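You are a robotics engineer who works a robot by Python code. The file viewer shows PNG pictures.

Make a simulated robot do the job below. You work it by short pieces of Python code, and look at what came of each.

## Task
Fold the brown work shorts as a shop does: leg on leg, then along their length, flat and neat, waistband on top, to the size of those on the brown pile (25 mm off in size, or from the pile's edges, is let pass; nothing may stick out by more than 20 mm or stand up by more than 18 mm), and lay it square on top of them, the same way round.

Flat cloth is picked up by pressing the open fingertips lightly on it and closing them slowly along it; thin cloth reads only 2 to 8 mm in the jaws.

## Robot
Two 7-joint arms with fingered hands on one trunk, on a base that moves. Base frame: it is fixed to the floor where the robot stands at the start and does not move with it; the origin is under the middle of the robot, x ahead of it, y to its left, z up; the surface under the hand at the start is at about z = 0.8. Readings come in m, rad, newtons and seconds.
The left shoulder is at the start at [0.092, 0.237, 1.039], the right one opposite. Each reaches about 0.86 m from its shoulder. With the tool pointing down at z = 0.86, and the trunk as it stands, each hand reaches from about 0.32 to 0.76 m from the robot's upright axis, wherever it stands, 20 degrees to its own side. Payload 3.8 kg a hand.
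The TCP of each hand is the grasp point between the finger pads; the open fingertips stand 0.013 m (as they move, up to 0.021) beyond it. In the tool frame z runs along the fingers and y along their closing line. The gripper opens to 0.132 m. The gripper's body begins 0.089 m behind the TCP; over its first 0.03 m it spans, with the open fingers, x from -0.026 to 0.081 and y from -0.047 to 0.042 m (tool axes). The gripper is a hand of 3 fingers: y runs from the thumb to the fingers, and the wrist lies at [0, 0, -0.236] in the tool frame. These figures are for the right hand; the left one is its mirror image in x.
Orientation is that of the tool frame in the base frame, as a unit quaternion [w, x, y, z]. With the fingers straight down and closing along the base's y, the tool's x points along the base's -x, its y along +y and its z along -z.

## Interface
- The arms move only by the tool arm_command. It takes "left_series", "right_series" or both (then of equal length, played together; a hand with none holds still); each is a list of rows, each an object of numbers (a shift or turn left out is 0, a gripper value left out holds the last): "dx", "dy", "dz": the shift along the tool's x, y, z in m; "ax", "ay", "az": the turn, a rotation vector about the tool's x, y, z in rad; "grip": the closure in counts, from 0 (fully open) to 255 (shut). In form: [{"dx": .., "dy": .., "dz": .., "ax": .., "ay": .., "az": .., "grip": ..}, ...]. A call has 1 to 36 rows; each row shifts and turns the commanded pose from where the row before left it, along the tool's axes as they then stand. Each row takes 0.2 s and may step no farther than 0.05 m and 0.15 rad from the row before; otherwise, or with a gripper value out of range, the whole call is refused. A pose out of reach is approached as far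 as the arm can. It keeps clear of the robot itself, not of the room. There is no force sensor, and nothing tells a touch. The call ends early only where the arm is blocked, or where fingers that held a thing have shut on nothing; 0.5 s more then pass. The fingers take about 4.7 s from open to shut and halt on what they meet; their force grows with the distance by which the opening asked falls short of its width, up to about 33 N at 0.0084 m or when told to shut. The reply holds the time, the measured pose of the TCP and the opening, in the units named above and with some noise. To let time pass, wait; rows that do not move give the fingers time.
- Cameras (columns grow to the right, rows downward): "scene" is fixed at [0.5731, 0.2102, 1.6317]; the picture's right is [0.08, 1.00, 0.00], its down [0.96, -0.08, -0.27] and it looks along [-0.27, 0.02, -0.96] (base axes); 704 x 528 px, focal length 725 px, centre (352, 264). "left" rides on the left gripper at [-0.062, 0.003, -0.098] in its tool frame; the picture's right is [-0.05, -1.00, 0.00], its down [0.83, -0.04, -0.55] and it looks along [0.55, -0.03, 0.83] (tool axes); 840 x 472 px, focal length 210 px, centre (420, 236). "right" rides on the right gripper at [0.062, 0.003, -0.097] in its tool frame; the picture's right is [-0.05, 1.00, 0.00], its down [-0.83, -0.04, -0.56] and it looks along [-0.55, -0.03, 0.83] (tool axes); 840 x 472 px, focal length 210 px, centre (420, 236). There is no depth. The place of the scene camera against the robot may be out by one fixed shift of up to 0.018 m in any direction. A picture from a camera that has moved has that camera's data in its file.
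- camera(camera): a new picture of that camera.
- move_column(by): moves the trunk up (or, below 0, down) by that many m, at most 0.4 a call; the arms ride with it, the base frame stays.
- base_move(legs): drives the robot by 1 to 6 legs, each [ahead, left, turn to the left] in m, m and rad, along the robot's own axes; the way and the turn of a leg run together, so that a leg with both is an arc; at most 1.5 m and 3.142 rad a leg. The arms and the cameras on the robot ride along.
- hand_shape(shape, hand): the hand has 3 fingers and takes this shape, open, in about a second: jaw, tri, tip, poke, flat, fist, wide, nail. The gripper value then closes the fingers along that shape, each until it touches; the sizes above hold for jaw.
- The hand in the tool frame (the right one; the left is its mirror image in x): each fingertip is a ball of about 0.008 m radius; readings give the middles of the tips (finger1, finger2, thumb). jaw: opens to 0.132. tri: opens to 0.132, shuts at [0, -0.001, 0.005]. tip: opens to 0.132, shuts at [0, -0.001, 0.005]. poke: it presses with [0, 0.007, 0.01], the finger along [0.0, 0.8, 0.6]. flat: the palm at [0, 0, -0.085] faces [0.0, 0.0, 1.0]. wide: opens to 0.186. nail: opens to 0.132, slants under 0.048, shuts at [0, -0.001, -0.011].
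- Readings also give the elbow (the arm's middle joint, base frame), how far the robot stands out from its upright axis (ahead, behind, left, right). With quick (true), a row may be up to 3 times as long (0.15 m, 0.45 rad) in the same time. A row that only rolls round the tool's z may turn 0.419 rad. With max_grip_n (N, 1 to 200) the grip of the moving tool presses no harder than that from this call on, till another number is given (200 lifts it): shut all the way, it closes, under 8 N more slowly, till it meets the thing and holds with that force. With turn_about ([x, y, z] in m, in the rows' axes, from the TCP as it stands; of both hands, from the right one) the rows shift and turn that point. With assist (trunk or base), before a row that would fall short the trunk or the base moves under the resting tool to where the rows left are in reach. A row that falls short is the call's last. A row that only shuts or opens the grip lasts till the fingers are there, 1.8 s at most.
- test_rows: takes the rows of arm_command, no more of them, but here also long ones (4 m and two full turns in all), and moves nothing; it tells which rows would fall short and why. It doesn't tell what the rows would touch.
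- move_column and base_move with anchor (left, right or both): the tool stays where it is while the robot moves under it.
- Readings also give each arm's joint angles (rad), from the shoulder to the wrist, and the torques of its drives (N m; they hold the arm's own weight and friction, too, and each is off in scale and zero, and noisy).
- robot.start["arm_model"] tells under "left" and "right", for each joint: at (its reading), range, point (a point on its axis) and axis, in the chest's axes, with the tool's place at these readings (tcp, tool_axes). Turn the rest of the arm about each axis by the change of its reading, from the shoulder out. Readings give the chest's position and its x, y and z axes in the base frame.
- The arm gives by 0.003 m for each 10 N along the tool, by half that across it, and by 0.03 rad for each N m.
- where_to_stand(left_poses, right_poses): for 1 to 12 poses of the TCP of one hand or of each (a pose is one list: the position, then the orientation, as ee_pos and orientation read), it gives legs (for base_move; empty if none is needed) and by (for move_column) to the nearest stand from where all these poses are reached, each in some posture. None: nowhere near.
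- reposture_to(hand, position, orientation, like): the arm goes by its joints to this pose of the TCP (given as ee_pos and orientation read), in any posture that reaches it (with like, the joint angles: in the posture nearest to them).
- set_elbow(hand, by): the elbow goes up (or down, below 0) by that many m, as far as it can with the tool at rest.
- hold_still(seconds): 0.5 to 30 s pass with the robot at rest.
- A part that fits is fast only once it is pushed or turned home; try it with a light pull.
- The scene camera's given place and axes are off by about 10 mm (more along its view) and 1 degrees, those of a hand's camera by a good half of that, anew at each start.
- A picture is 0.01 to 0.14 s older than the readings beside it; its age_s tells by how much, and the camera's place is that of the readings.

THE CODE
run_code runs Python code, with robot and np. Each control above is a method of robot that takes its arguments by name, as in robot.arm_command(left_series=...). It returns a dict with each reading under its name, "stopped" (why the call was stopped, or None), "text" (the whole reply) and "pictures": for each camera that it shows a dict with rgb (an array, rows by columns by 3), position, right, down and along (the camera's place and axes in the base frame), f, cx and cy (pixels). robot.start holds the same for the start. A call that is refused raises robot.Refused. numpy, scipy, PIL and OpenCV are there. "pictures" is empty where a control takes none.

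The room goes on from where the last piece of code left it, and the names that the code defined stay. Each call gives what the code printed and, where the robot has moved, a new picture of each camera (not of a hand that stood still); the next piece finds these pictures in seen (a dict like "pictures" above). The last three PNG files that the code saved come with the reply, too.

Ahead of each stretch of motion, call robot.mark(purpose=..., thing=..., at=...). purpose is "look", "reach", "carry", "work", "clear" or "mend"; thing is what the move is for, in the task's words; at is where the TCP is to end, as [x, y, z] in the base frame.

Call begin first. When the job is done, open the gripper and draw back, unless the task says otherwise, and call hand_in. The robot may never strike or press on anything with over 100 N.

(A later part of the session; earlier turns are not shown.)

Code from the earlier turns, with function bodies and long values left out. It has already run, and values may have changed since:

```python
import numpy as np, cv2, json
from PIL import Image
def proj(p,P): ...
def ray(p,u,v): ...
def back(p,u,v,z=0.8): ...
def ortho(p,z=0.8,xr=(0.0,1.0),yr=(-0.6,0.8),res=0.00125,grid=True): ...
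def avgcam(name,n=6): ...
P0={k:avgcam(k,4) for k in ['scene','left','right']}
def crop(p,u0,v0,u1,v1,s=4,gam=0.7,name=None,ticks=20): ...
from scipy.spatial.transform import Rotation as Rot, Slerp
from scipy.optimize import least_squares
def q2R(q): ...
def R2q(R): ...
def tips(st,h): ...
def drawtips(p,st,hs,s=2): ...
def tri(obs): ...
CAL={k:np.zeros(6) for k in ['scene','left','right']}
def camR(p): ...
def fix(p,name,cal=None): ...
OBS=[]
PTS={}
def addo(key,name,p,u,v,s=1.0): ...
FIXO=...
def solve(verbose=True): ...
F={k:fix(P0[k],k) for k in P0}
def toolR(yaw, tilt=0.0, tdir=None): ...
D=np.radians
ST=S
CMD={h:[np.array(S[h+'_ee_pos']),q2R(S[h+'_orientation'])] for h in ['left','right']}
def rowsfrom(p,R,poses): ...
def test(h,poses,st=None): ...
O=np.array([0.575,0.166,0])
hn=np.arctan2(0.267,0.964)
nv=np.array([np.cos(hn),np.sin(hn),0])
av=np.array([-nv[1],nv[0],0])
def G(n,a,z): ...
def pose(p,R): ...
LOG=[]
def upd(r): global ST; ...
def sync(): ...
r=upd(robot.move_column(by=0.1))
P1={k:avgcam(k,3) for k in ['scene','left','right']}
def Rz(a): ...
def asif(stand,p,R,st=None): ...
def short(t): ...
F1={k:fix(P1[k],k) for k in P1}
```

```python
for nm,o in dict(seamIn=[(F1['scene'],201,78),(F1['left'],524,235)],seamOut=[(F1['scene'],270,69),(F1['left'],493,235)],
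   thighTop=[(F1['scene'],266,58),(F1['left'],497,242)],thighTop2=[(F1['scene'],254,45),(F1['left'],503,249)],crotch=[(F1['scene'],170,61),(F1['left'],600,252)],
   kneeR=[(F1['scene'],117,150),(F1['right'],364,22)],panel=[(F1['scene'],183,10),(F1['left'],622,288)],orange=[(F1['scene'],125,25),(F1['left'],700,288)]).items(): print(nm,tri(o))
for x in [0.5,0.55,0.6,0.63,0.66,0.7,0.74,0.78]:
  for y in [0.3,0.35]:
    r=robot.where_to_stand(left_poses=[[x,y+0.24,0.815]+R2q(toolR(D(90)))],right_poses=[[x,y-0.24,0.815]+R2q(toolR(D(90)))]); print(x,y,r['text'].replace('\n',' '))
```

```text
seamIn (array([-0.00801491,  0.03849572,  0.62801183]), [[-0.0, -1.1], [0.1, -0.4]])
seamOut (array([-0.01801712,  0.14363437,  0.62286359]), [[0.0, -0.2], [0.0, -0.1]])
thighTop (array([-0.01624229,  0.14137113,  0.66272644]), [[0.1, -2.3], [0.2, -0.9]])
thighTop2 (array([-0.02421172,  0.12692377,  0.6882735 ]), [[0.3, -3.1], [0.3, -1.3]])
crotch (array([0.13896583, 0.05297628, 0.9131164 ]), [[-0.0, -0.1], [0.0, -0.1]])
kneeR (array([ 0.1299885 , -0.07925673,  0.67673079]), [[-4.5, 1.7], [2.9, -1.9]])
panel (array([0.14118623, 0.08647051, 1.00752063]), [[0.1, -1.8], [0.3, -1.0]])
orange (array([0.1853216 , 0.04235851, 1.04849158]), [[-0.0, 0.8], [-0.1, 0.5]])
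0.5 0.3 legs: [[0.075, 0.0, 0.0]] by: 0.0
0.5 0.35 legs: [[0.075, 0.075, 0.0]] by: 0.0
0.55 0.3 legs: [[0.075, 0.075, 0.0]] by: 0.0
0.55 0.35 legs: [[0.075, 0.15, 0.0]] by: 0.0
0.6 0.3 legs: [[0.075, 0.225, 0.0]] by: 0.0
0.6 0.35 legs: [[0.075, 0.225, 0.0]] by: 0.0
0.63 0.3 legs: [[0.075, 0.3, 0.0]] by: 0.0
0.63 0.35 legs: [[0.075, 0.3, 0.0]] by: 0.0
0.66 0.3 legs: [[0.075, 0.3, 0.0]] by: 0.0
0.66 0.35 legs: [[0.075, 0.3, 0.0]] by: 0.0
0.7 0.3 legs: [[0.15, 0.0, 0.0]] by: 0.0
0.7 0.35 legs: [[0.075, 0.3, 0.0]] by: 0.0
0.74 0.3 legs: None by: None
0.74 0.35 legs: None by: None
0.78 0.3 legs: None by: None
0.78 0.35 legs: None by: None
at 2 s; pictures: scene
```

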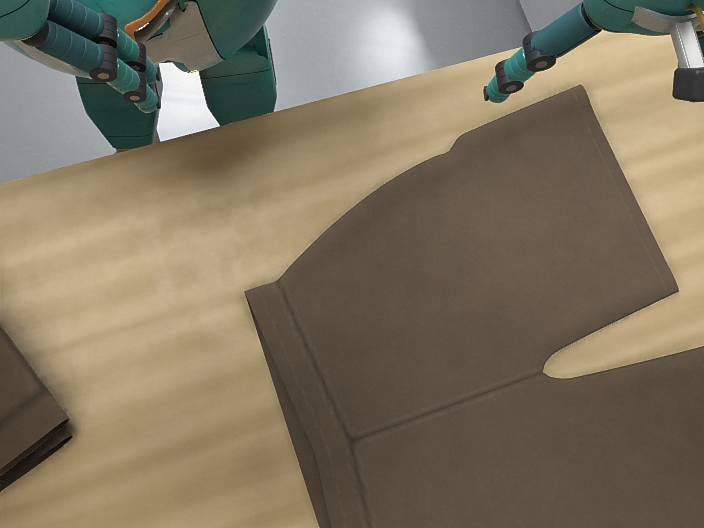

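```python
for y in [0.0,0.075,0.15,0.225]:
  for x in [0.76,0.77]:
    r=robot.where_to_stand(left_poses=[[x,y+0.24,0.815]+R2q(toolR(D(90)))],right_poses=[[x,y-0.24,0.815]+R2q(toolR(D(90)))]); print(x,y,r['text'].replace('\n',' '))
for y in [-0.3,-0.2,-0.1]:
  for x in [0.80,0.83]:
    r=robot.where_to_stand(left_poses=[[x,y+0.24,0.815]+R2q(toolR(D(90)))],right_poses=[[x,y-0.24,0.815]+R2q(toolR(D(90)))]); print(x,y,r['text'].replace('\n',' '))
for y in [0.375,0.45,0.525]:
  for x in [0.62,0.68]:
    r=robot.where_to_stand(left_poses=[[x,y+0.24,0.815]+R2q(toolR(D(90)))],right_poses=[[x,y-0.24,0.815]+R2q(toolR(D(90)))]); print(x,y,r['text'].replace('\n',' '))
addo('ho','scene',P1['scene'],582,85,1); addo('ho','left',P0['left'],349,239,1); addo('ho','left',P1['left'],361.5,214.5,1); PTS['ho']=(0.803,0.004)
crop(P1['right'],450,120,760,320,4,name='a.png'); crop(P1['left'],280,0,620,230,4,name='b.png'); crop(P1['right'],200,110,400,280,6,name='c.png')
```

```text
0.76 0.0 legs: [[0.15, 0.0, 0.0]] by: 0.0
0.77 0.0 legs: [[0.15, 0.0, 0.0]] by: 0.0
0.76 0.075 legs: [[0.15, 0.0, 0.0]] by: 0.0
0.77 0.075 legs: [[0.15, 0.0, 0.0]] by: 0.0
0.76 0.15 legs: [[0.15, 0.0, 0.0]] by: 0.0
0.77 0.15 legs: None by: None
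0.76 0.225 legs: None by: None
0.77 0.225 legs: None by: None
0.8 -0.3 legs: [[0.225, -0.375, 0.0]] by: 0.0
0.83 -0.3 legs: [[0.225, -0.375, 0.0]] by: 0.0
0.8 -0.2 legs: [[0.225, -0.375, 0.0]] by: 0.0
0.83 -0.2 legs: [[0.225, -0.375, 0.0]] by: 0.0
0.8 -0.1 legs: None by: None
0.83 -0.1 legs: None by: None
0.62 0.375 legs: [[0.075, 0.375, 0.0]] by: 0.0
0.68 0.375 legs: [[0.075, 0.375, 0.0]] by: 0.0
0.62 0.45 legs: [[0.075, 0.375, 0.0]] by: 0.0
0.68 0.45 legs: [[0.075, 0.375, 0.0]] by: 0.0
0.62 0.525 legs: [[0.075, 0.375, 0.0]] by: 0.0
0.68 0.525 legs: [[0.45, 0.975, 0.0], [0.0, 0.0, -0.262]] by: 0.0
at 2 s; pictures: scene, a.png, b.png, c.png
```

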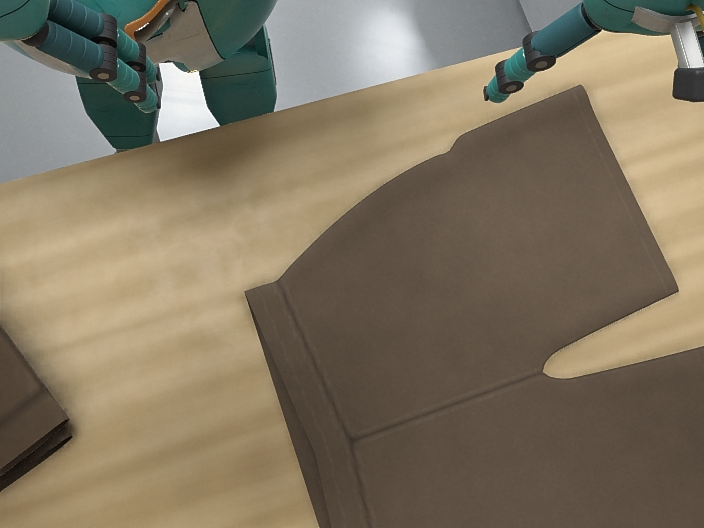

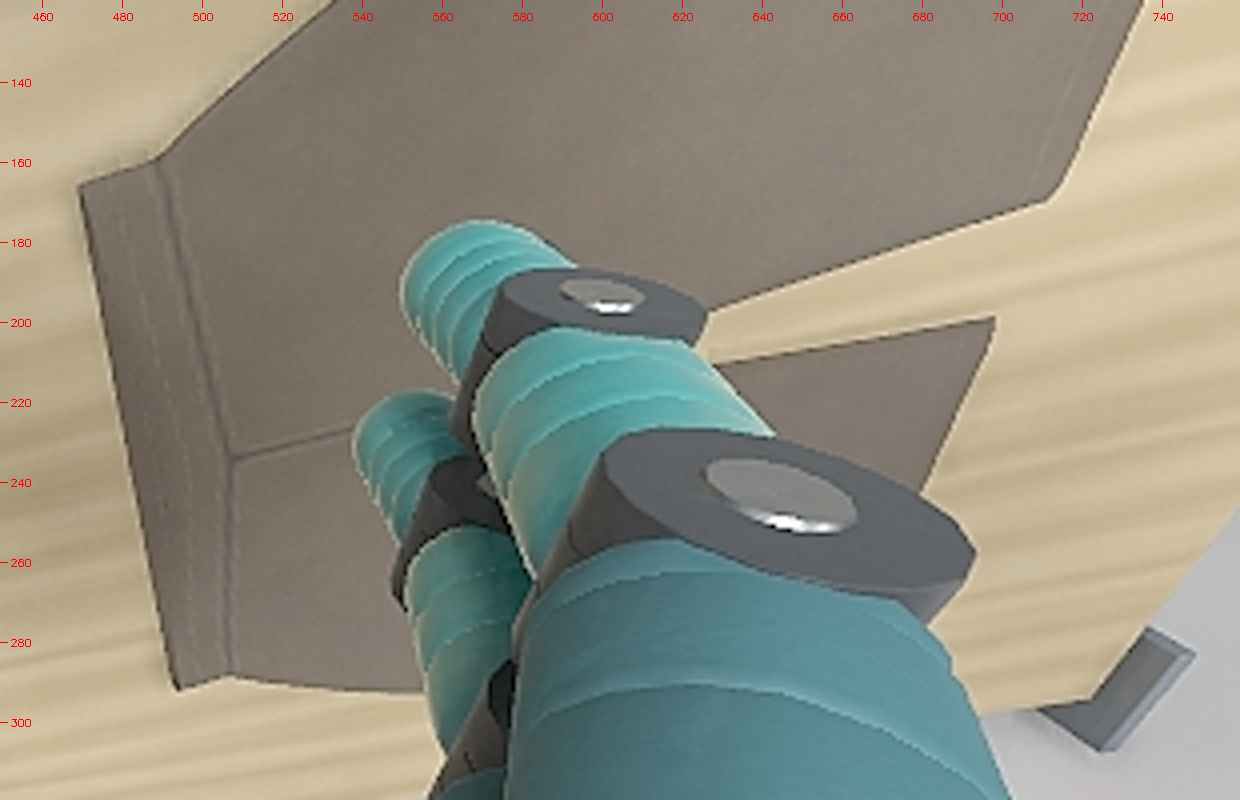

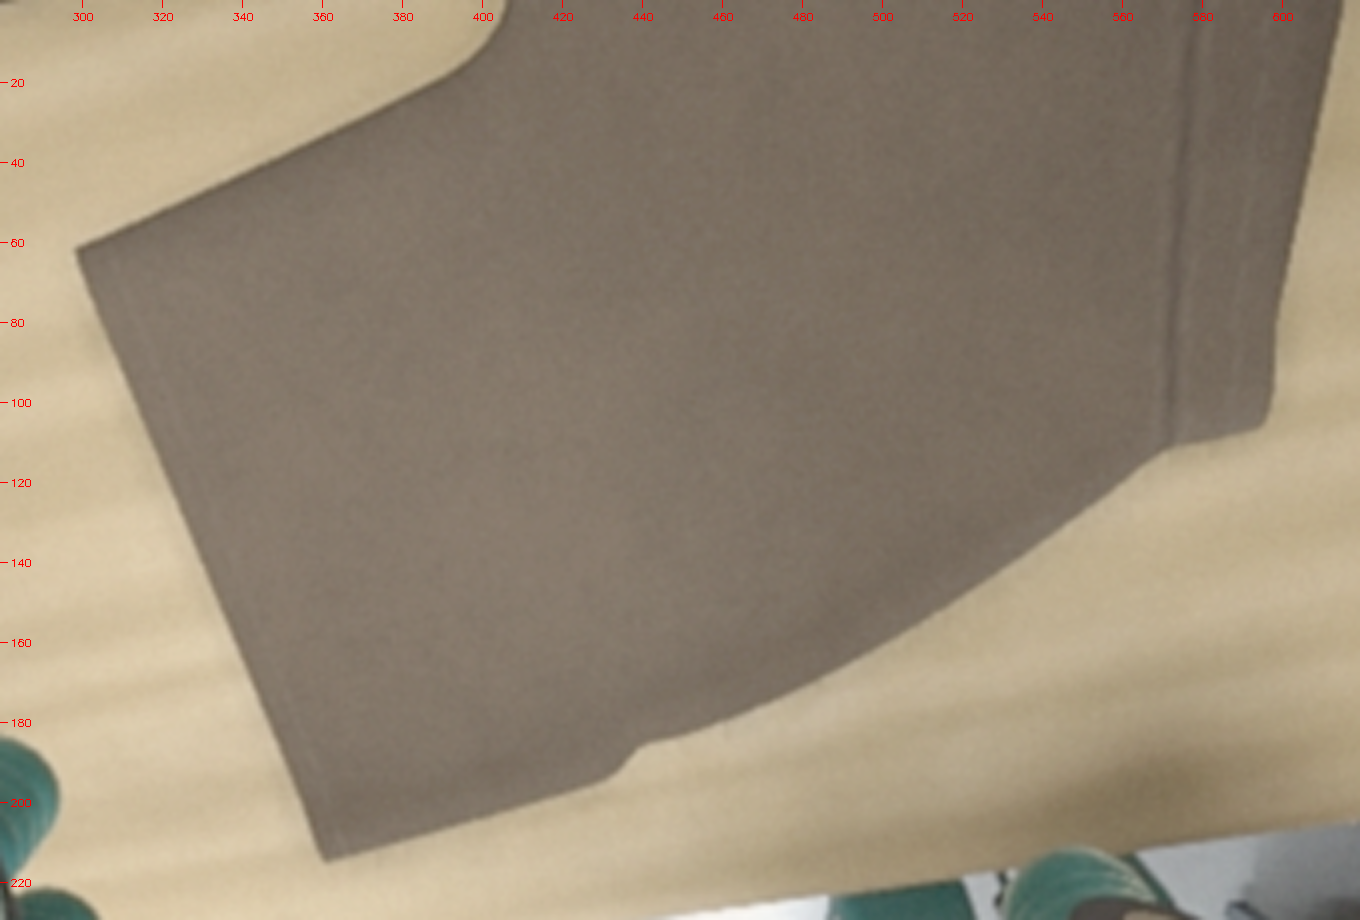

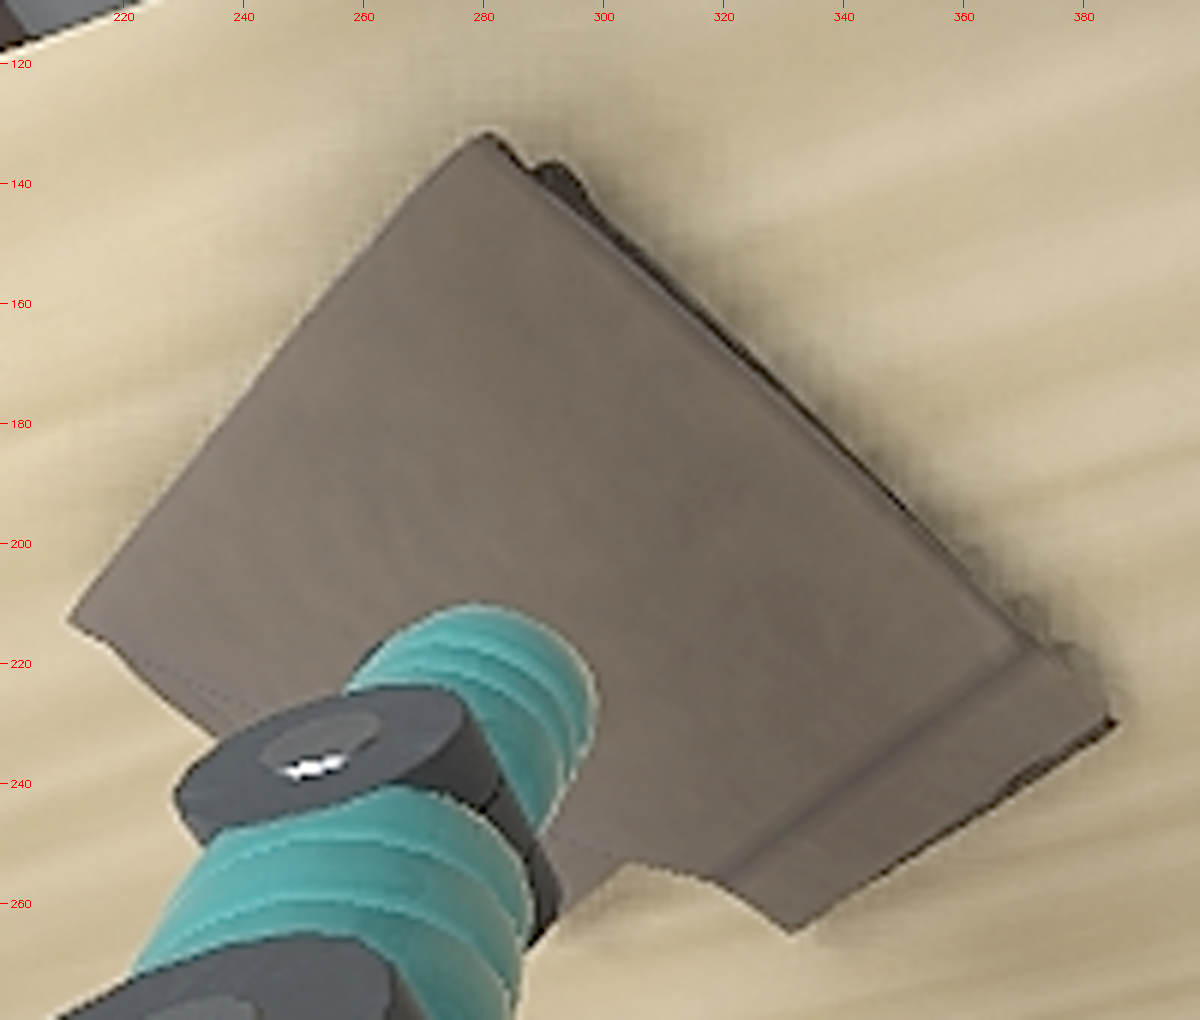

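```python
for k,u,v,s in [('wn',469,166,1),('ws',489,159.5,1),('wc',507.5,234,1),('hi',712,169.5,2.5),('pA',385.5,229.5,1.5)]: addo(k,'right',P1['right'],u,v,s)
for k,u,v,s in [('wn',596.5,106,1.5),('ws',572.5,110.5,1),('hi',298,61.5,1),('no',439,185.5,1)]: addo(k,'left',P1['left'],u,v,s)
for k,z,o0,o1 in [('fw',(0.806,.005),(505,321.5),(493.5,292)),('fi',(0.803,.004),(756.5,220.5),(698.5,198.5)),('pB',(.83,.02),(316.5,294.5),(331.5,265.5)),('pC',(.83,.02),(166.5,238),(210.5,213)),('pD',(.83,.02),(241.5,142),(280.5,131.3))]:
    addo(k,'right',P0['right'],*o0); addo(k,'right',P1['right'],*o1); PTS[k]=z
X=solve()
for stand in [(0.085,0.345,D(2)),(0.08,0.365,D(2.5)),(0.09,0.32,D(2)),(0.085,0.345,D(1))]:
  print(stand,'t=',round(0.978*stand[0]+0.207*stand[1],3))
  for h,n_,a_ in [('left',0.295,0.45),('right',0.185,0.025)]:
    for yaw in [hn,hn+np.pi]:
        R=toolR(yaw); p,R2=asif(stand,G(n_,a_,0.815),R)
        mid=(np.array(ST[h+'_ee_pos'])+p)/2+[0,0,0.02]
        Rm=toolR(D(90)+(-D(37) if yaw==hn else (D(52) if h=='left' else -D(128))))
        print('  ',h,round(yaw,1),short(test(h,[(mid,Rm),(p,R2)])))
```

```text
scene [-0.0044  0.0109  0.0096 -0.0018  0.0158 -0.0079]
left [ 0.0024  0.0009  0.0015 -0.0082 -0.0061 -0.0007]
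right [ 0.002   0.0031  0.0071 -0.0036 -0.0115  0.    ]
scene wn [-0.2 -0.1]; right wn [-0.2 -0. ]; left wn [-0.3 -0.9]; scene ws [-0.6 -0.5]; right ws [0.1 1. ]; left ws [-0.8 -0.2]; scene hi [0.4 0.5]; right hi [-2.6  1.4]; left hi [-0.5  0.1]; scene no [ 0.3 -0.1]; right no [ 0.3 -1.4]; left no [ 0.1 -0.8]; scene wc [-0.3  0.3]; right wc [0.6 0. ]; scene pA [ 0.4 -0. ]; right pA [-0.6  0.4]; scene pS [ 0.6 -0. ]; right pS [-1.1  0.4]; scene ho [-0.4 -0.2]; left ho [-0.3 -0.3]; left ho [-0.4 -0.1]; right wn [ 0.3 -0.5]; right ws [-0.3  0.2]; right wc [ 0.1 -0.5]; right hi [0.3 0.6]; right pA [-0.1 -0.6]; left wn [-0.2 -0.6]; left ws [-0.1  0.1]; left hi [1.  0.7]; left no [ 0.7 -0.1]; right fw [-0.4 -0.6]; right fw [0.5 0.5]; right fi [ 0.1 -0.2]; right fi [-0.2  0.3]; right pB [-0.   0.1]; right pB [ 0.  -0.1]; right pC [-0.   0.1]; right pC [ 0.  -0.1]; right pD [-0.1 -0. ]; right pD [0.1 0. ]; 
left [-0.8 -2.4]; left [0.9 0.3]; left [0.8 4.2]; right [-0.1 -0.6]; right [-0.   0.6]; right [ 0.8 -0.1]; scene [0.6 0.6]; scene [1.6 1.3]; scene [-0.4  1.2]; scene [-1.2 -2.4]; 
wn [0.377  0.1113 0.8098]
ws [0.3674 0.1491 0.8096]
hi [0.4127 0.6144 0.8056]
no [0.2174 0.3678 0.8026]
wc [0.552  0.2217 0.8048]
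pA [ 0.5081 -0.0766  0.8296]
pS [ 0.4735 -0.1035  0.8303]
ho [0.1385 0.5453 0.8038]
fw [0.7684 0.2189 0.8073]
fi [0.479  0.6337 0.8029]
pB [ 0.6179 -0.2375  0.8261]
pC [ 0.4483 -0.4639  0.827 ]
pD [ 0.2939 -0.2359  0.8274]
(0.085, 0.345, np.float64(0.03490658503988659)) t= 0.155
   left 0.3 every row is in reach
   left 3.4 every row is in reach
   right 0.3 every row is in reach
   right 3.4 every row is in reach
(0.08, 0.365, np.float64(0.04363323129985824)) t= 0.154
   left 0.3 every row is in reach
   left 3.4 every row is in reach
   right 0.3 every row is in reach
   right 3.4 every row is in reach
(0.09, 0.32, np.float64(0.03490658503988659)) t= 0.154
   left 0.3 every row is in reach
   left 3.4 every row is in reach
   right 0.3 every row is in reach
   right 3.4 every row is in reach
(0.085, 0.345, np.float64(0.017453292519943295)) t= 0.155
   left 0.3 every row is in reach
   left 3.4 every row is in reach
   right 0.3 every row is in reach
   right 3.4 every row is in reach
at 2 s; pictures: scene
```

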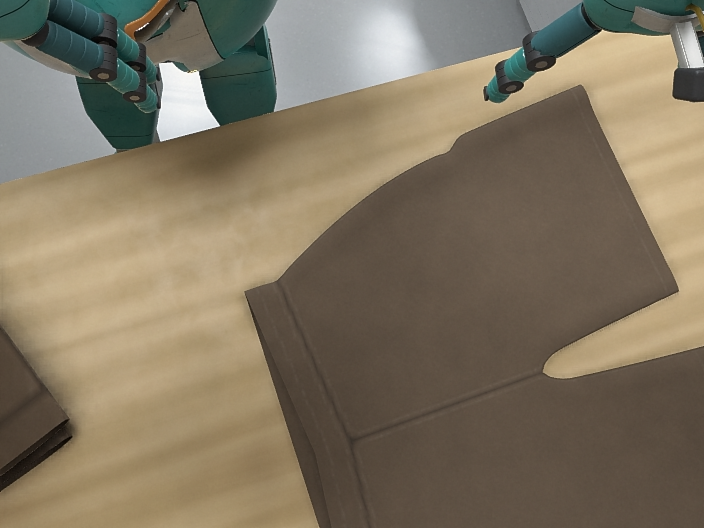

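```python
robot.mark(purpose='reach',thing='far leg of the brown work shorts',at=[0.735,0.678,0.82])
r=upd(robot.base_move(legs=[[0.089,0.342,0.035]])); print(r['text']); sync()
P2={k:avgcam(k,3) for k in ['scene','left','right']}; S2=ST
Image.fromarray(ortho(fix(P2['right'],'right'),0.803,xr=(0.1,0.9),yr=(-0.55,0.85),res=0.001)).save('a.png')
```

```text
time: 6.3
left_ee_pos: [0.3848, 0.7679, 1.1434]
left_orientation: [0.002, -0.017, 1.0, -0.001]
left_width: 0.1319
left_shape: jaw
left_fingertips: [[-0.0127, 0.0742, 0.0049], [0.0123, 0.0742, 0.0052], [-0.0002, -0.074, 0.004]]
left_joint angles: [1.134, 2.091, -0.41, 1.965, -0.972, 1.798, -1.091]
left_joint torques: [4.57, 8.69, 5.75, -2.62, -0.01, -0.04, -0.01]
left_elbow: [0.1151, 0.8692, 1.2949]
right_ee_pos: [0.3867, 0.3657, 1.1521]
right_orientation: [0.003, -0.023, 1.0, 0.002]
right_width: 0.1319
right_shape: jaw
right_fingertips: [[0.0122, 0.0738, 0.005], [-0.0122, 0.0743, 0.0046], [-0.0002, -0.0742, 0.0044]]
right_joint angles: [2.033, 0.548, -0.766, 1.874, -1.162, 2.012, -2.798]
right_joint torques: [13.11, 5.2, 4.68, -1.86, 0.29, -0.05, 0.12]
right_elbow: [0.4612, 0.111, 1.25]
trunk travel left (down, up): [-0.443, 0.038]
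robot x, y, heading: [0.0811, 0.339, 0.038]
stands out: [0.44, 0.28, 0.6, 0.32]
chest position: [0.0952, 0.3405, 1.1482]
chest axes: [[0.9578, 0.0365, -0.2851], [-0.0382, 0.9993, -0.0001], [0.2848, 0.011, 0.9585]]
at 6 s; pictures: scene, right, left, a.png
```

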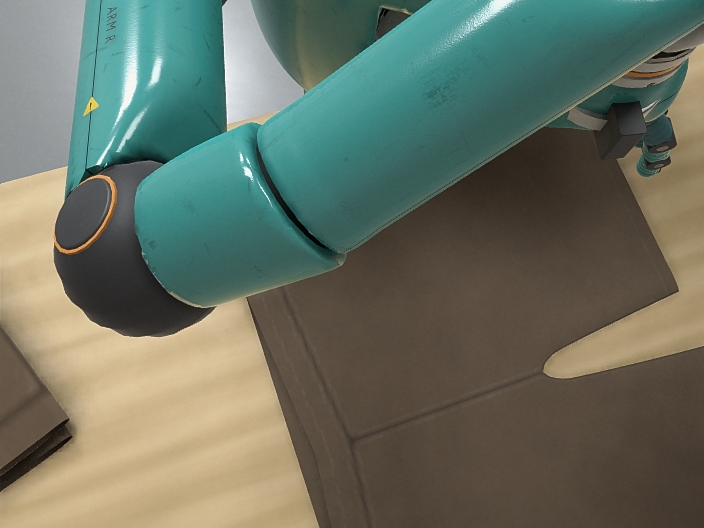

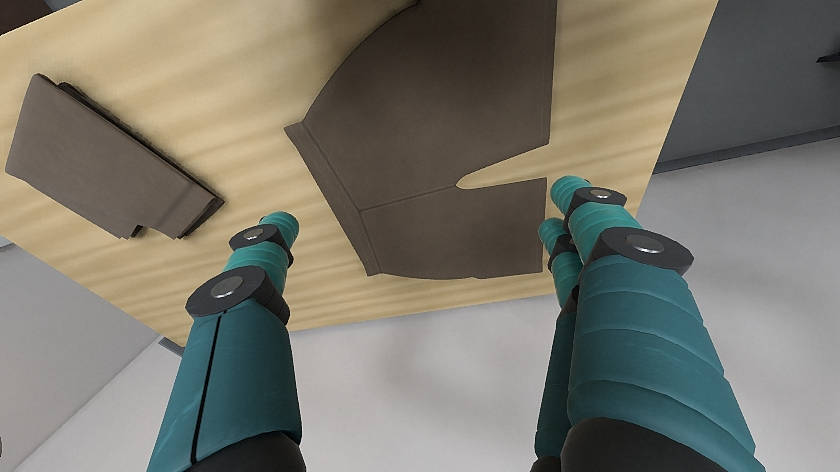

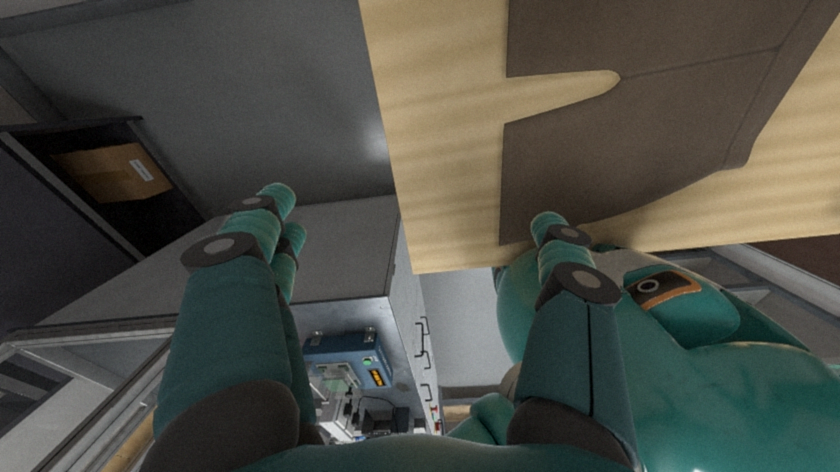

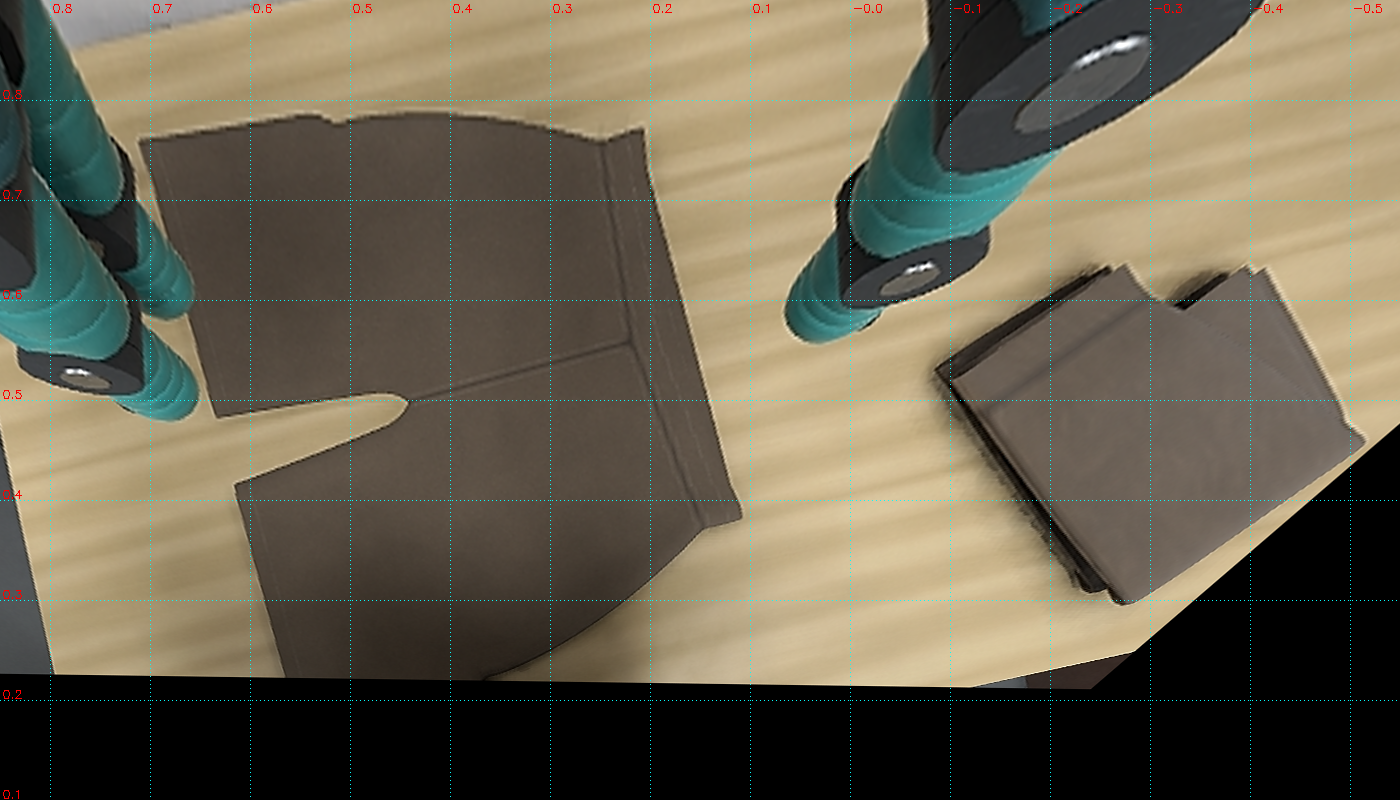

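```python
crop(P2['right'],270,100,570,300,5,name='a.png'); crop(P2['right'],0,60,240,250,6,name='b.png'); crop(P2['left'],480,20,820,270,4,name='c.png')
```

```text
at 6 s; pictures: a.png, b.png, c.png
```

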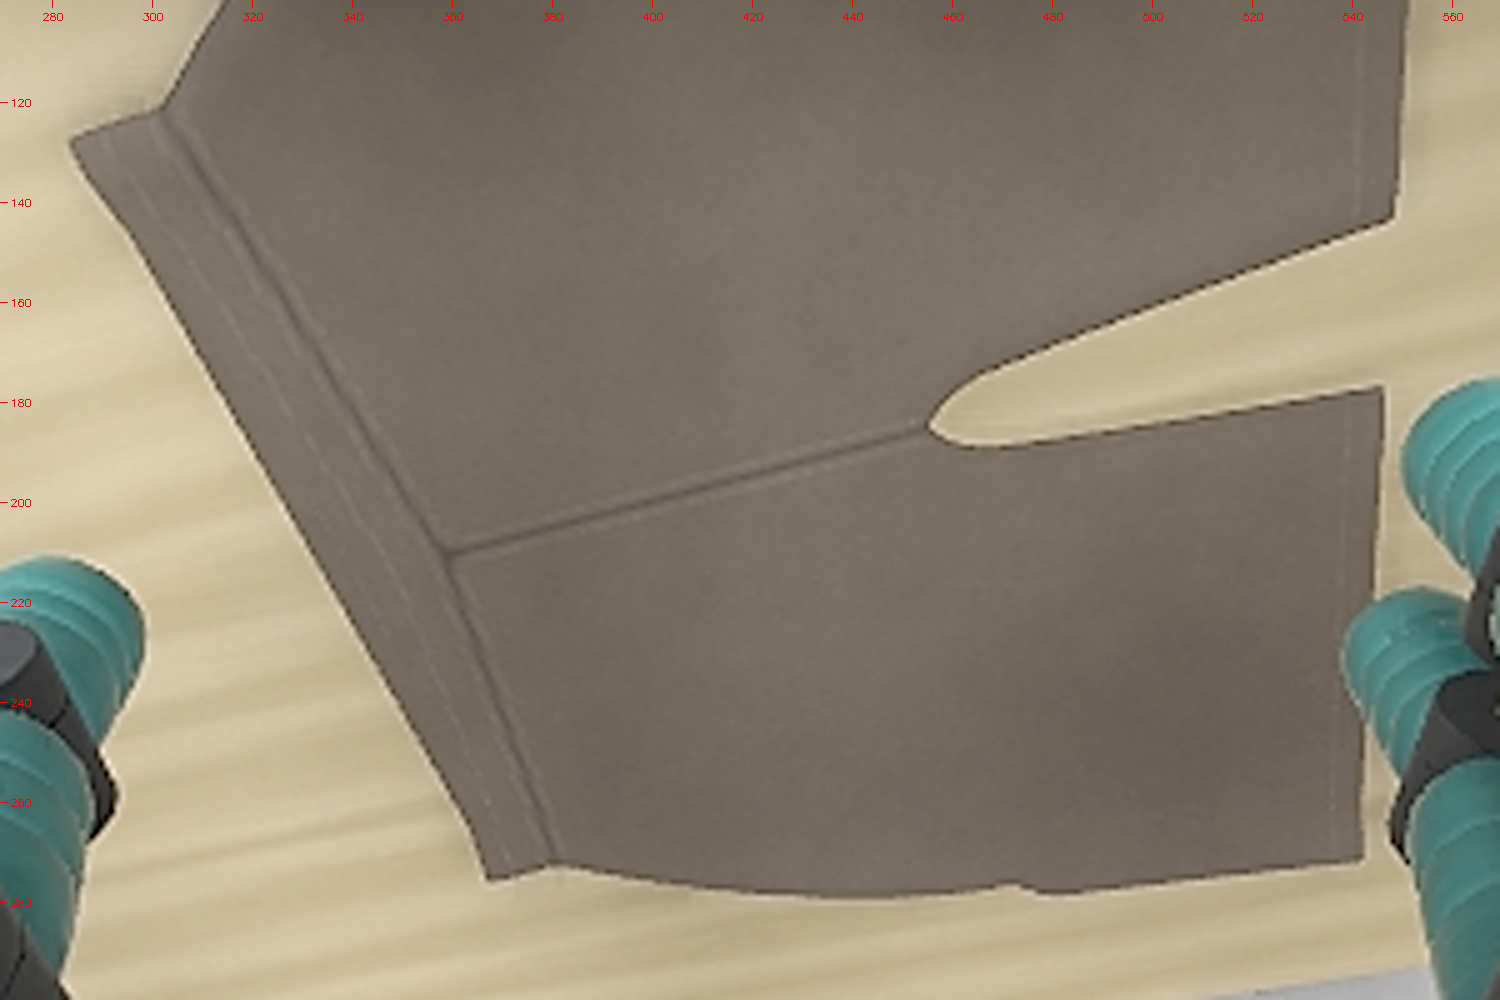

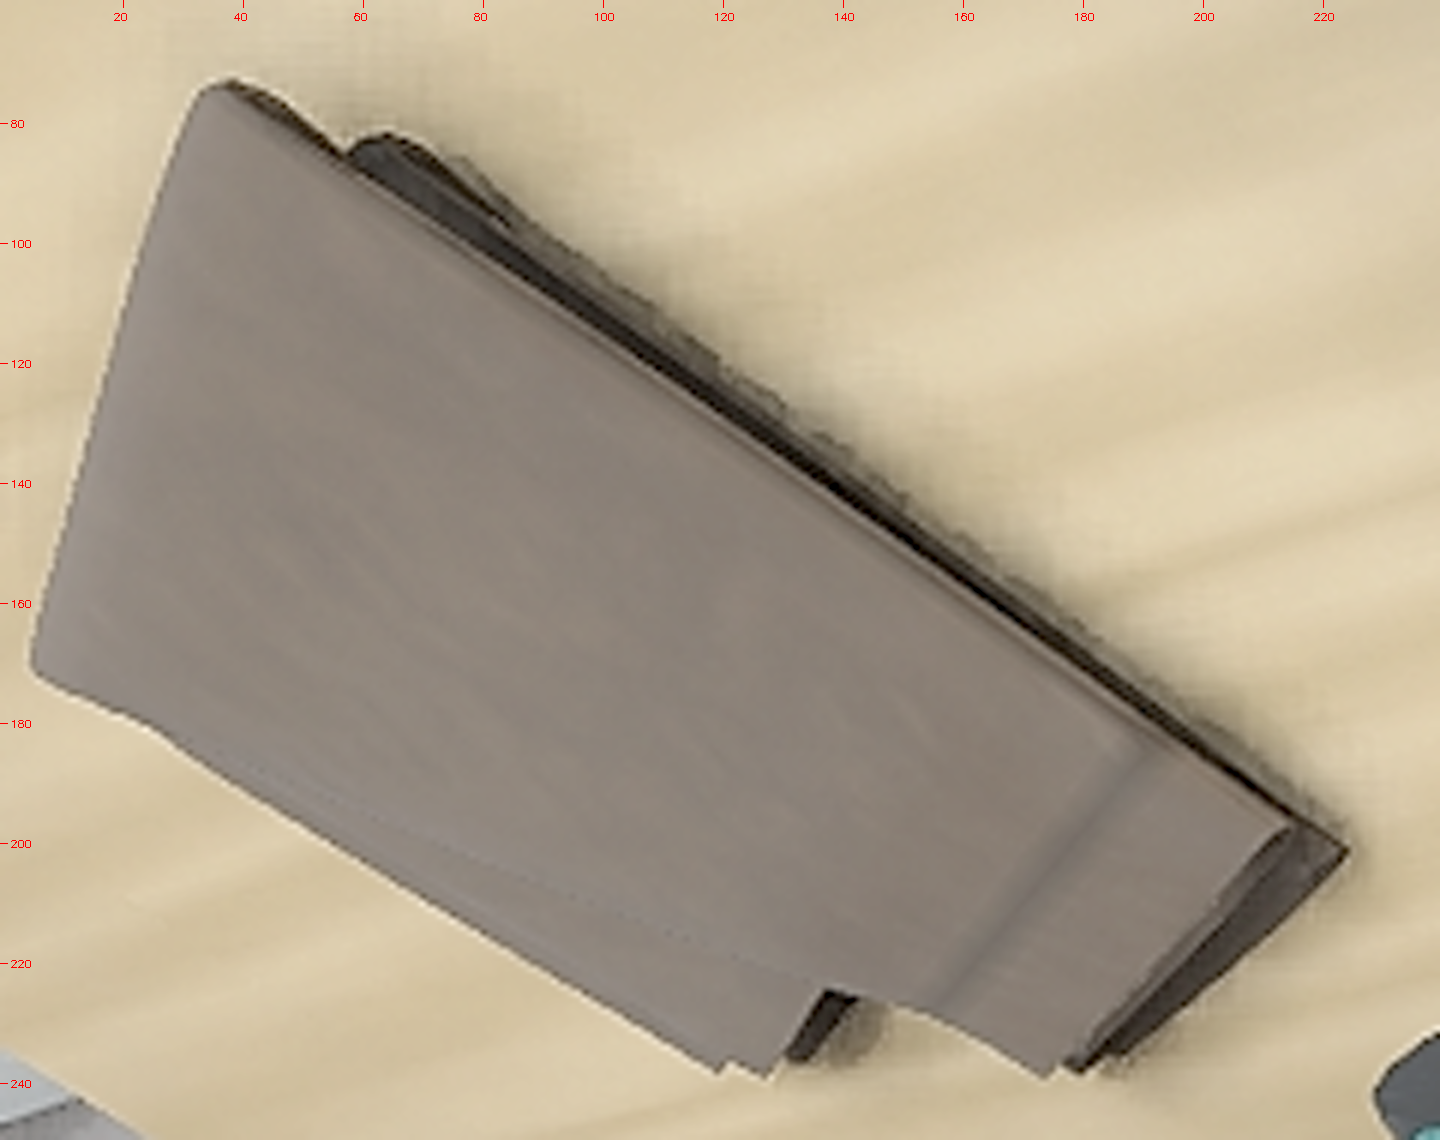

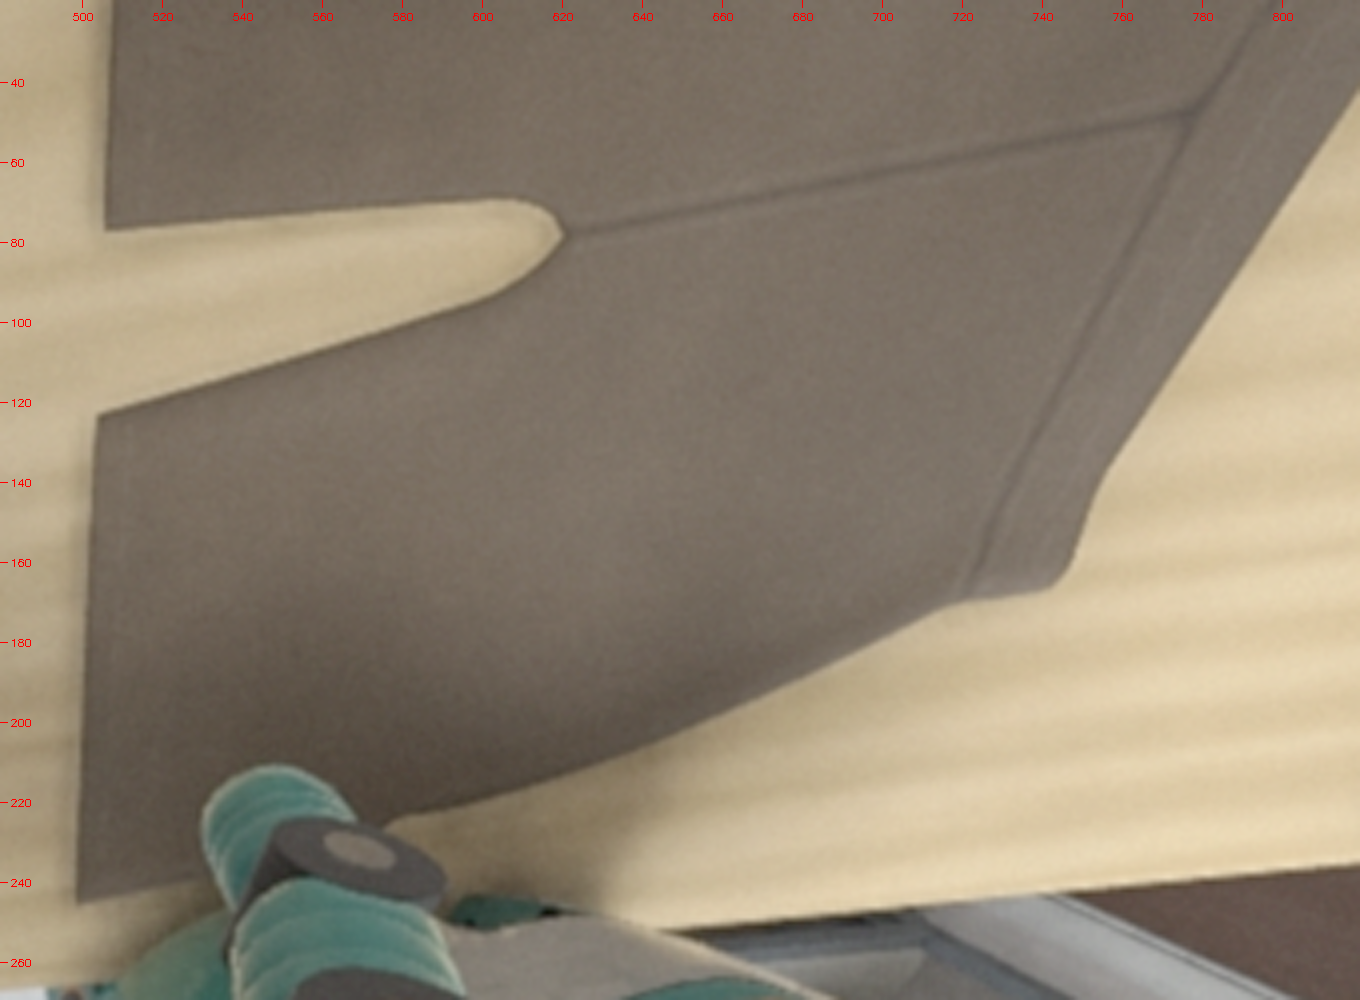

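```python
for k,u,v,s in [('wn',283.5,127.5,1),('ws',302,121.5,1),('wc',359,210,1),('hi',548.5,143,1),('fi',546.2,176.7,1),('fw',367,276,1),('pA',215.5,197,1.5),('pB',173.5,239.5,1),('pC',5,171.5,2),('pD',36,73,2)]: addo(k,'right',P2['right'],u,v,s)
for k,u,v,s in [('wn',745,166,2),('ws',720,169.5,1),('wc',777,47,1),('hi',503.7,123,1),('fi',505.7,77,1),('ho',498.5,245.5,1),('no',578,224,1.5)]: addo(k,'left',P2['left'],u,v,s)
addo('cr','scene',P0['scene'],542,372); addo('cr','right',P2['right'],455,184.7); addo('cr','left',P2['left'],621,78); PTS['cr']=(0.803,0.004)
addo('fo','right',P2['right'],542.3,271.5); PTS['fo']=(0.8035,0.002)
addo('fs','right',P2['right'],381,272); addo('fs','right',P1['right'],507,288.5); PTS['fs']=(0.807,0.004)
addo('pH','right',P2['right'],119.5,238.5); PTS['pH']=(0.824,0.003)
PERT={}
def solve2(verbose=True):
    keys=list(PTS); X0=[]
    for k in keys:
        o=[o for o in OBS if o[2]==k][0]; X0.append(back(fix(o[1],o[0]),o[3],o[4],PTS[k][0]))
    names=['scene','left','right']
    pics=[]
    for o in OBS:
        if o[0]!='scene' and id(o[1]) not in pics: pics.append(id(o[1]))
    n0=18+3*len(keys)
    def res(x):
        cal={n:x[6*i:6*i+6] for i,n in enumerate(names)}; X=dict(zip(keys,x[18:n0].reshape(-1,3))); r=[]
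        pe=dict(zip(pics,x[n0:].reshape(-1,6))); cache={}
        def g(p,n,per):
            if (id(p),per) not in cache:
                c={n:cal[n]+(pe[id(p)] if per and id(p) in pe else 0)}; cache[(id(p),per)]=fix(p,n,c)
            return cache[(id(p),per)]
        for n,p,k,u,v,s in OBS: r+=list((proj(g(p,n,True),X[k])[0]-[u,v])/s/0.6)
        for n,p,P,u,v,s,_ in FIXO: r+=list((proj(g(p,n,False),P)[0]-[u,v])/s)
        for k in keys: r.append((X[k][2]-PTS[k][0])/PTS[k][1]/2)
        r+=list(cal['scene']/[.012,.012,.015,.015,.015,.015])
        for n in names[1:]: r+=list(cal[n]/[.005,.005,.007,.01,.01,.01])
        for i in pics: r+=list(pe[i]/[.002,.002,.002,.004,.004,.004])
        return np.array(r)
    sol=least_squares(res,np.r_[np.concatenate([CAL[n] for n in names]),np.ravel(X0),np.zeros(6*len(pics))],loss='soft_l1',f_scale=2,x_scale=0.005)
    for i,n in enumerate(names): CAL[n]=sol.x[6*i:6*i+6]
    X=dict(zip(keys,sol.x[18:n0].reshape(-1,3)))
    PERT.update(dict(zip(pics,sol.x[n0:].reshape(-1,6))))
    if verbose:
        for n in names: print(n,CAL[n].round(4))
        for i in pics: print('  pert',PERT[i].round(4))
        r=sol.fun
        print('big:',[(o[0],o[2],(r[2*i:2*i+2]*o[5]*.6).round(1).tolist()) for i,o in enumerate(OBS) if np.abs(r[2*i:2*i+2]*o[5]*.6).max()>1])
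        for k in keys: print(k,X[k].round(4))
    return X
X=solve2()
c=[(X['wn']+X['fw'])/2,X['wc'],X['cr'],(X['hi']+X['fi'])/2,(X['ho']+X['fo'])/2]
c=np.array(c)[:,:2]; d=np.linalg.svd(c-c.mean(0))[2][0]; d*=np.sign(d[1])
av=np.r_[d,0]; nv=np.array([d[1],-d[0],0]); hn=np.arctan2(nv[1],nv[0]); O=np.r_[c.mean(0)+d*((c[0]-c.mean(0))@d),0]
print(O,np.degrees(hn))
def NA(p): return np.round([(p-O)@nv,(p-O)@av,p[2]],4)
for k in X:
    if k[0]!='p': print(k,NA(X[k]))
```

```text
scene [-0.0079  0.0108  0.0099 -0.0028  0.0198 -0.0053]
left [ 0.0024  0.0015  0.0014 -0.005  -0.0055  0.0024]
right [ 0.0025  0.0035  0.0071  0.0005 -0.0146  0.0028]
  pert [-0.0003  0.0008 -0.0009 -0.0006 -0.0006 -0.0004]
  pert [-0.0008 -0.0011  0.0009  0.0005 -0.0016 -0.0024]
  pert [-0.0004 -0.001   0.0015 -0.0007 -0.0002 -0.0015]
  pert [-0.      0.0004  0.0003 -0.0005  0.0001  0.0011]
  pert [ 0.0002 -0.0001 -0.0006  0.0012 -0.0021  0.0009]
  pert [-0.0004  0.0008  0.0003  0.0002  0.      0.0007]
big: [('right', 'hi', [-1.8, 1.1]), ('right', 'no', [-0.4, -1.2]), ('right', 'pA', [-0.7, 1.1]), ('left', 'wn', [-2.4, 0.8])]
wn [0.3773 0.1112 0.8092]
ws [0.3678 0.1492 0.808 ]
hi [0.414  0.6147 0.8052]
no [0.2181 0.3687 0.8017]
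wc [0.5524 0.2209 0.8035]
pA [ 0.5076 -0.0776  0.8278]
pS [ 0.4729 -0.1041  0.8297]
ho [0.1421 0.5447 0.807 ]
fw [0.7526 0.2103 0.818 ]
fi [0.4808 0.6317 0.8032]
pB [ 0.6111 -0.2355  0.8312]
pC [ 0.4415 -0.4547  0.8351]
pD [ 0.2914 -0.2313  0.8351]
cr [0.4951 0.4405 0.8045]
fo [0.7559 0.7076 0.8035]
fs [0.7447 0.2499 0.8117]
pH [ 0.6117 -0.3789  0.824 ]
[0.56612482 0.16107149 0.        ] 14.2596350323648
wn [-0.1953 -0.0018  0.8092]
ws [-0.1951  0.0373  0.808 ]
hi [-0.0357  0.4771  0.8052]
no [-0.2862  0.287   0.8017]
wc [0.0014 0.0613 0.8035]
ho [-0.3165  0.4762  0.807 ]
fw [0.1928 0.0018 0.818 ]
fi [0.0332 0.4771 0.8032]
cr [0.     0.2883 0.8045]
fo [0.3186 0.483  0.8035]
fs [0.1949 0.0421 0.8117]
at 6 s; pictures: none, as the robot has not moved
```

```python
from scipy.interpolate import CubicSpline, PchipInterpolator
def ease(n):
    t=np.arange(1,n+1)/n; return 0.5*t+0.5*(t*t*(3-2*t))
def path(h,way,n,g=None,start=None):
    # way: list of (p,R); smooth through them from the commanded pose; g: (from,to) grip
    st=start or CMD[h]; ps=np.array([st[0]]+[w[0] for w in way],float); Rs=[st[1]]+[w[1] for w in way]
    seg=[max(np.linalg.norm(ps[i+1]-ps[i])/0.05,Rot.from_matrix(Rs[i].T@Rs[i+1]).magnitude()/0.15,1e-3) for i in range(len(way))]
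    k=np.r_[0,np.cumsum(seg)]/np.sum(seg); t=np.clip(ease(n),0,1)
    P=(PchipInterpolator(k,ps) if len(way)>1 else (lambda t:ps[0]+np.outer(t,ps[1]-ps[0])))(t); RR=Slerp(k,Rot.from_matrix(Rs))(np.clip(t,0,k[-1])).as_matrix()
    return [(P[i],RR[i],None if g is None else (g if np.isscalar(g) else g[0]+(g[1]-g[0])*(i+1)/n)) for i in range(n)]
def brief(r):
    s=f"t={r['time']} stopped={r['stopped']} base={r['robot x, y, heading']} chest={r['chest position']}\n"
    for h in ['left','right']:
        e=np.array(r[h+'_ee_pos'])-CMD[h][0]; er=Rot.from_matrix(q2R(r[h+'_orientation'])@CMD[h][1].T).as_rotvec()
        s+=f" {h} p={r[h+'_ee_pos']} err={(e*1e3).round(1)} rot={er.round(3)} w={r[h+'_width']} tips={r[h+'_fingertips']}\n    q={r[h+'_joint angles']} tq={r[h+'_joint torques']} elbow={r[h+'_elbow']}\n"
    return s
def run(L=None,Rg=None,dry=False,quiet=False,**kw):
    a={}
    for h,ps in [('left',L),('right',Rg)]:
        if ps is not None: a[h+'_series']=rowsfrom(*CMD[h],ps)
    if dry: print(robot.test_rows(**a)['text']); return
    r=upd(robot.arm_command(**a,**kw))
    for h,ps in [('left',L),('right',Rg)]:
        if ps is not None: CMD[h]=[np.array(ps[-1][0],float),ps[-1][1]]
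    if not quiet or r['stopped']: print(brief(r))
    if r['stopped'] or 'short' in r['text']: print(r['text'][:500])
    return r
RL=toolR(hn+np.pi); RR_=toolR(hn)
pl=G(0.286,0.448,0.89); pr=G(0.168,0.025,0.89)
Lp=path('left',[(pl,RL)],17,g=160); Rp=path('right',[(pr,RR_)],17,g=160)
run(Lp,Rp,dry=True)
run(Lp+[(G(0.286,0.448,0.812),RL)],Rp+[(G(0.168,0.025,0.812),RR_)],dry=True)
```

```text
every row is in reach
left fingertips at the last pose, as now bent (base frame): [[0.658, 0.659, 0.885], [0.664, 0.636, 0.885], [0.805, 0.684, 0.886]]
right fingertips at the last pose, as now bent (base frame): [[0.791, 0.256, 0.884], [0.797, 0.233, 0.884], [0.65, 0.208, 0.886]]
every row is in reach
left fingertips at the last pose, as now bent (base frame): [[0.658, 0.659, 0.807], [0.664, 0.636, 0.807], [0.806, 0.684, 0.808]]
right fingertips at the last pose, as now bent (base frame): [[0.791, 0.256, 0.806], [0.797, 0.233, 0.806], [0.649, 0.208, 0.808]]
at 6 s; pictures: scene
```

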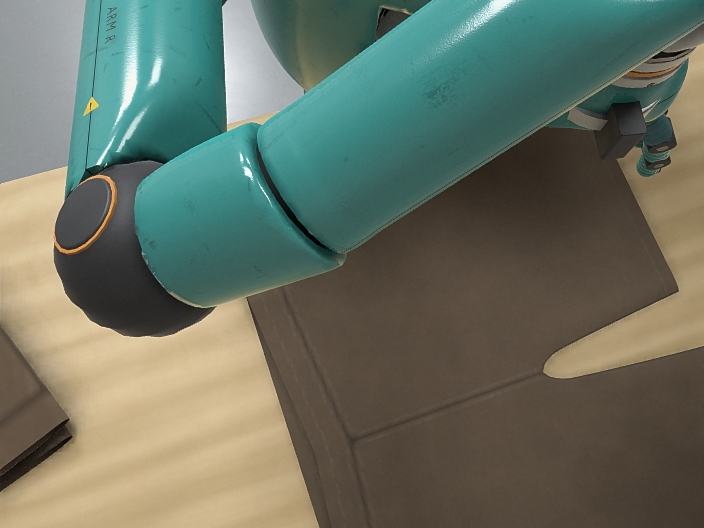

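```python
robot.mark(purpose='reach',thing='far leg of the brown work shorts: hem corner and waistband corner',at=G(0.286,0.448,0.82).tolist())
run(Lp,Rp)
P3={k:avgcam(k,3) for k in ['left','right']}; S3=ST
def orthoG(p,z,nr,ar,res=0.0005,step=0.05,gam=0.7,Of=None,nv_=None,av_=None):
    Of=O if Of is None else Of; nv_=nv if nv_ is None else nv_; av_=av if av_ is None else av_
    ns=np.arange(nr[1],nr[0],-res); as_=np.arange(ar[1],ar[0],-res)
    N,A=np.meshgrid(ns,as_,indexing='ij'); P=Of+N[...,None]*nv_+A[...,None]*av_+np.array([0,0,z])
    uv,zz=proj(p,P); uv[zz<0.01]=-10
    im=cv2.remap(np.ascontiguousarray(p['rgb']),uv[...,0].astype('f4'),uv[...,1].astype('f4'),cv2.INTER_CUBIC)
    im=(255*(im/255.)**gam).astype('u1').copy()
    for x in np.arange(np.ceil(nr[0]/step)*step,nr[1],step):
        r=int(round((nr[1]-x)/res)); im[r:r+1,::5]=(0,255,255); cv2.putText(im,f'{x:.2f}',(2,r-2),0,0.4,(255,0,0),1)
    for y in np.arange(np.ceil(ar[0]/step)*step,ar[1],step):
        c=int(round((ar[1]-y)/res)); im[::5,c:c+1]=(0,255,255); cv2.putText(im,f'{y:.2f}',(c+2,12),0,0.4,(255,0,0),1)
    return im
a=orthoG(fix(P3['left'],'left'),0.803,(0.1,0.4),(0.25,0.55)); b=orthoG(fix(P3['right'],'right'),0.808,(0.0,0.3),(-0.12,0.18))
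Image.fromarray(np.hstack([a[:600],b[:600]])).save('a.png')
```

```text
t=10.2 stopped=None base=[0.0812, 0.339, 0.038] chest=[0.0954, 0.3404, 1.1479]
 left p=[0.733, 0.6661, 0.8903] err=[0.  0.4 0.3] rot=[-0.003 -0.    -0.001] w=0.05 tips=[[-0.0117, 0.0322, 0.0046], [0.0126, 0.0332, 0.0049], [0.0001, -0.0341, 0.0039]]
    q=[1.607, 0.721, -0.977, 0.611, -1.815, 1.599, 0.41] tq=[18.42, 7.46, 3.79, 1.46, -0.13, -0.08, 0.05] elbow=[0.4339, 0.6872, 1.1251]
 right p=[0.7224, 0.2268, 0.8898] err=[-0.4  0.1 -0.2] rot=[0.001 0.004 0.002] w=0.049 tips=[[0.0122, 0.0329, 0.0051], [-0.0119, 0.0329, 0.0051], [0.0005, -0.0338, 0.0043]]
    q=[1.719, 0.607, -1.26, 0.871, -1.604, 1.531, -2.733] tq=[17.96, 7.16, 4.17, 0.46, 0.13, -0.11, 0.17] elbow=[0.4701, 0.0679, 1.1398]
at 10 s; pictures: scene, right, left, a.png
```

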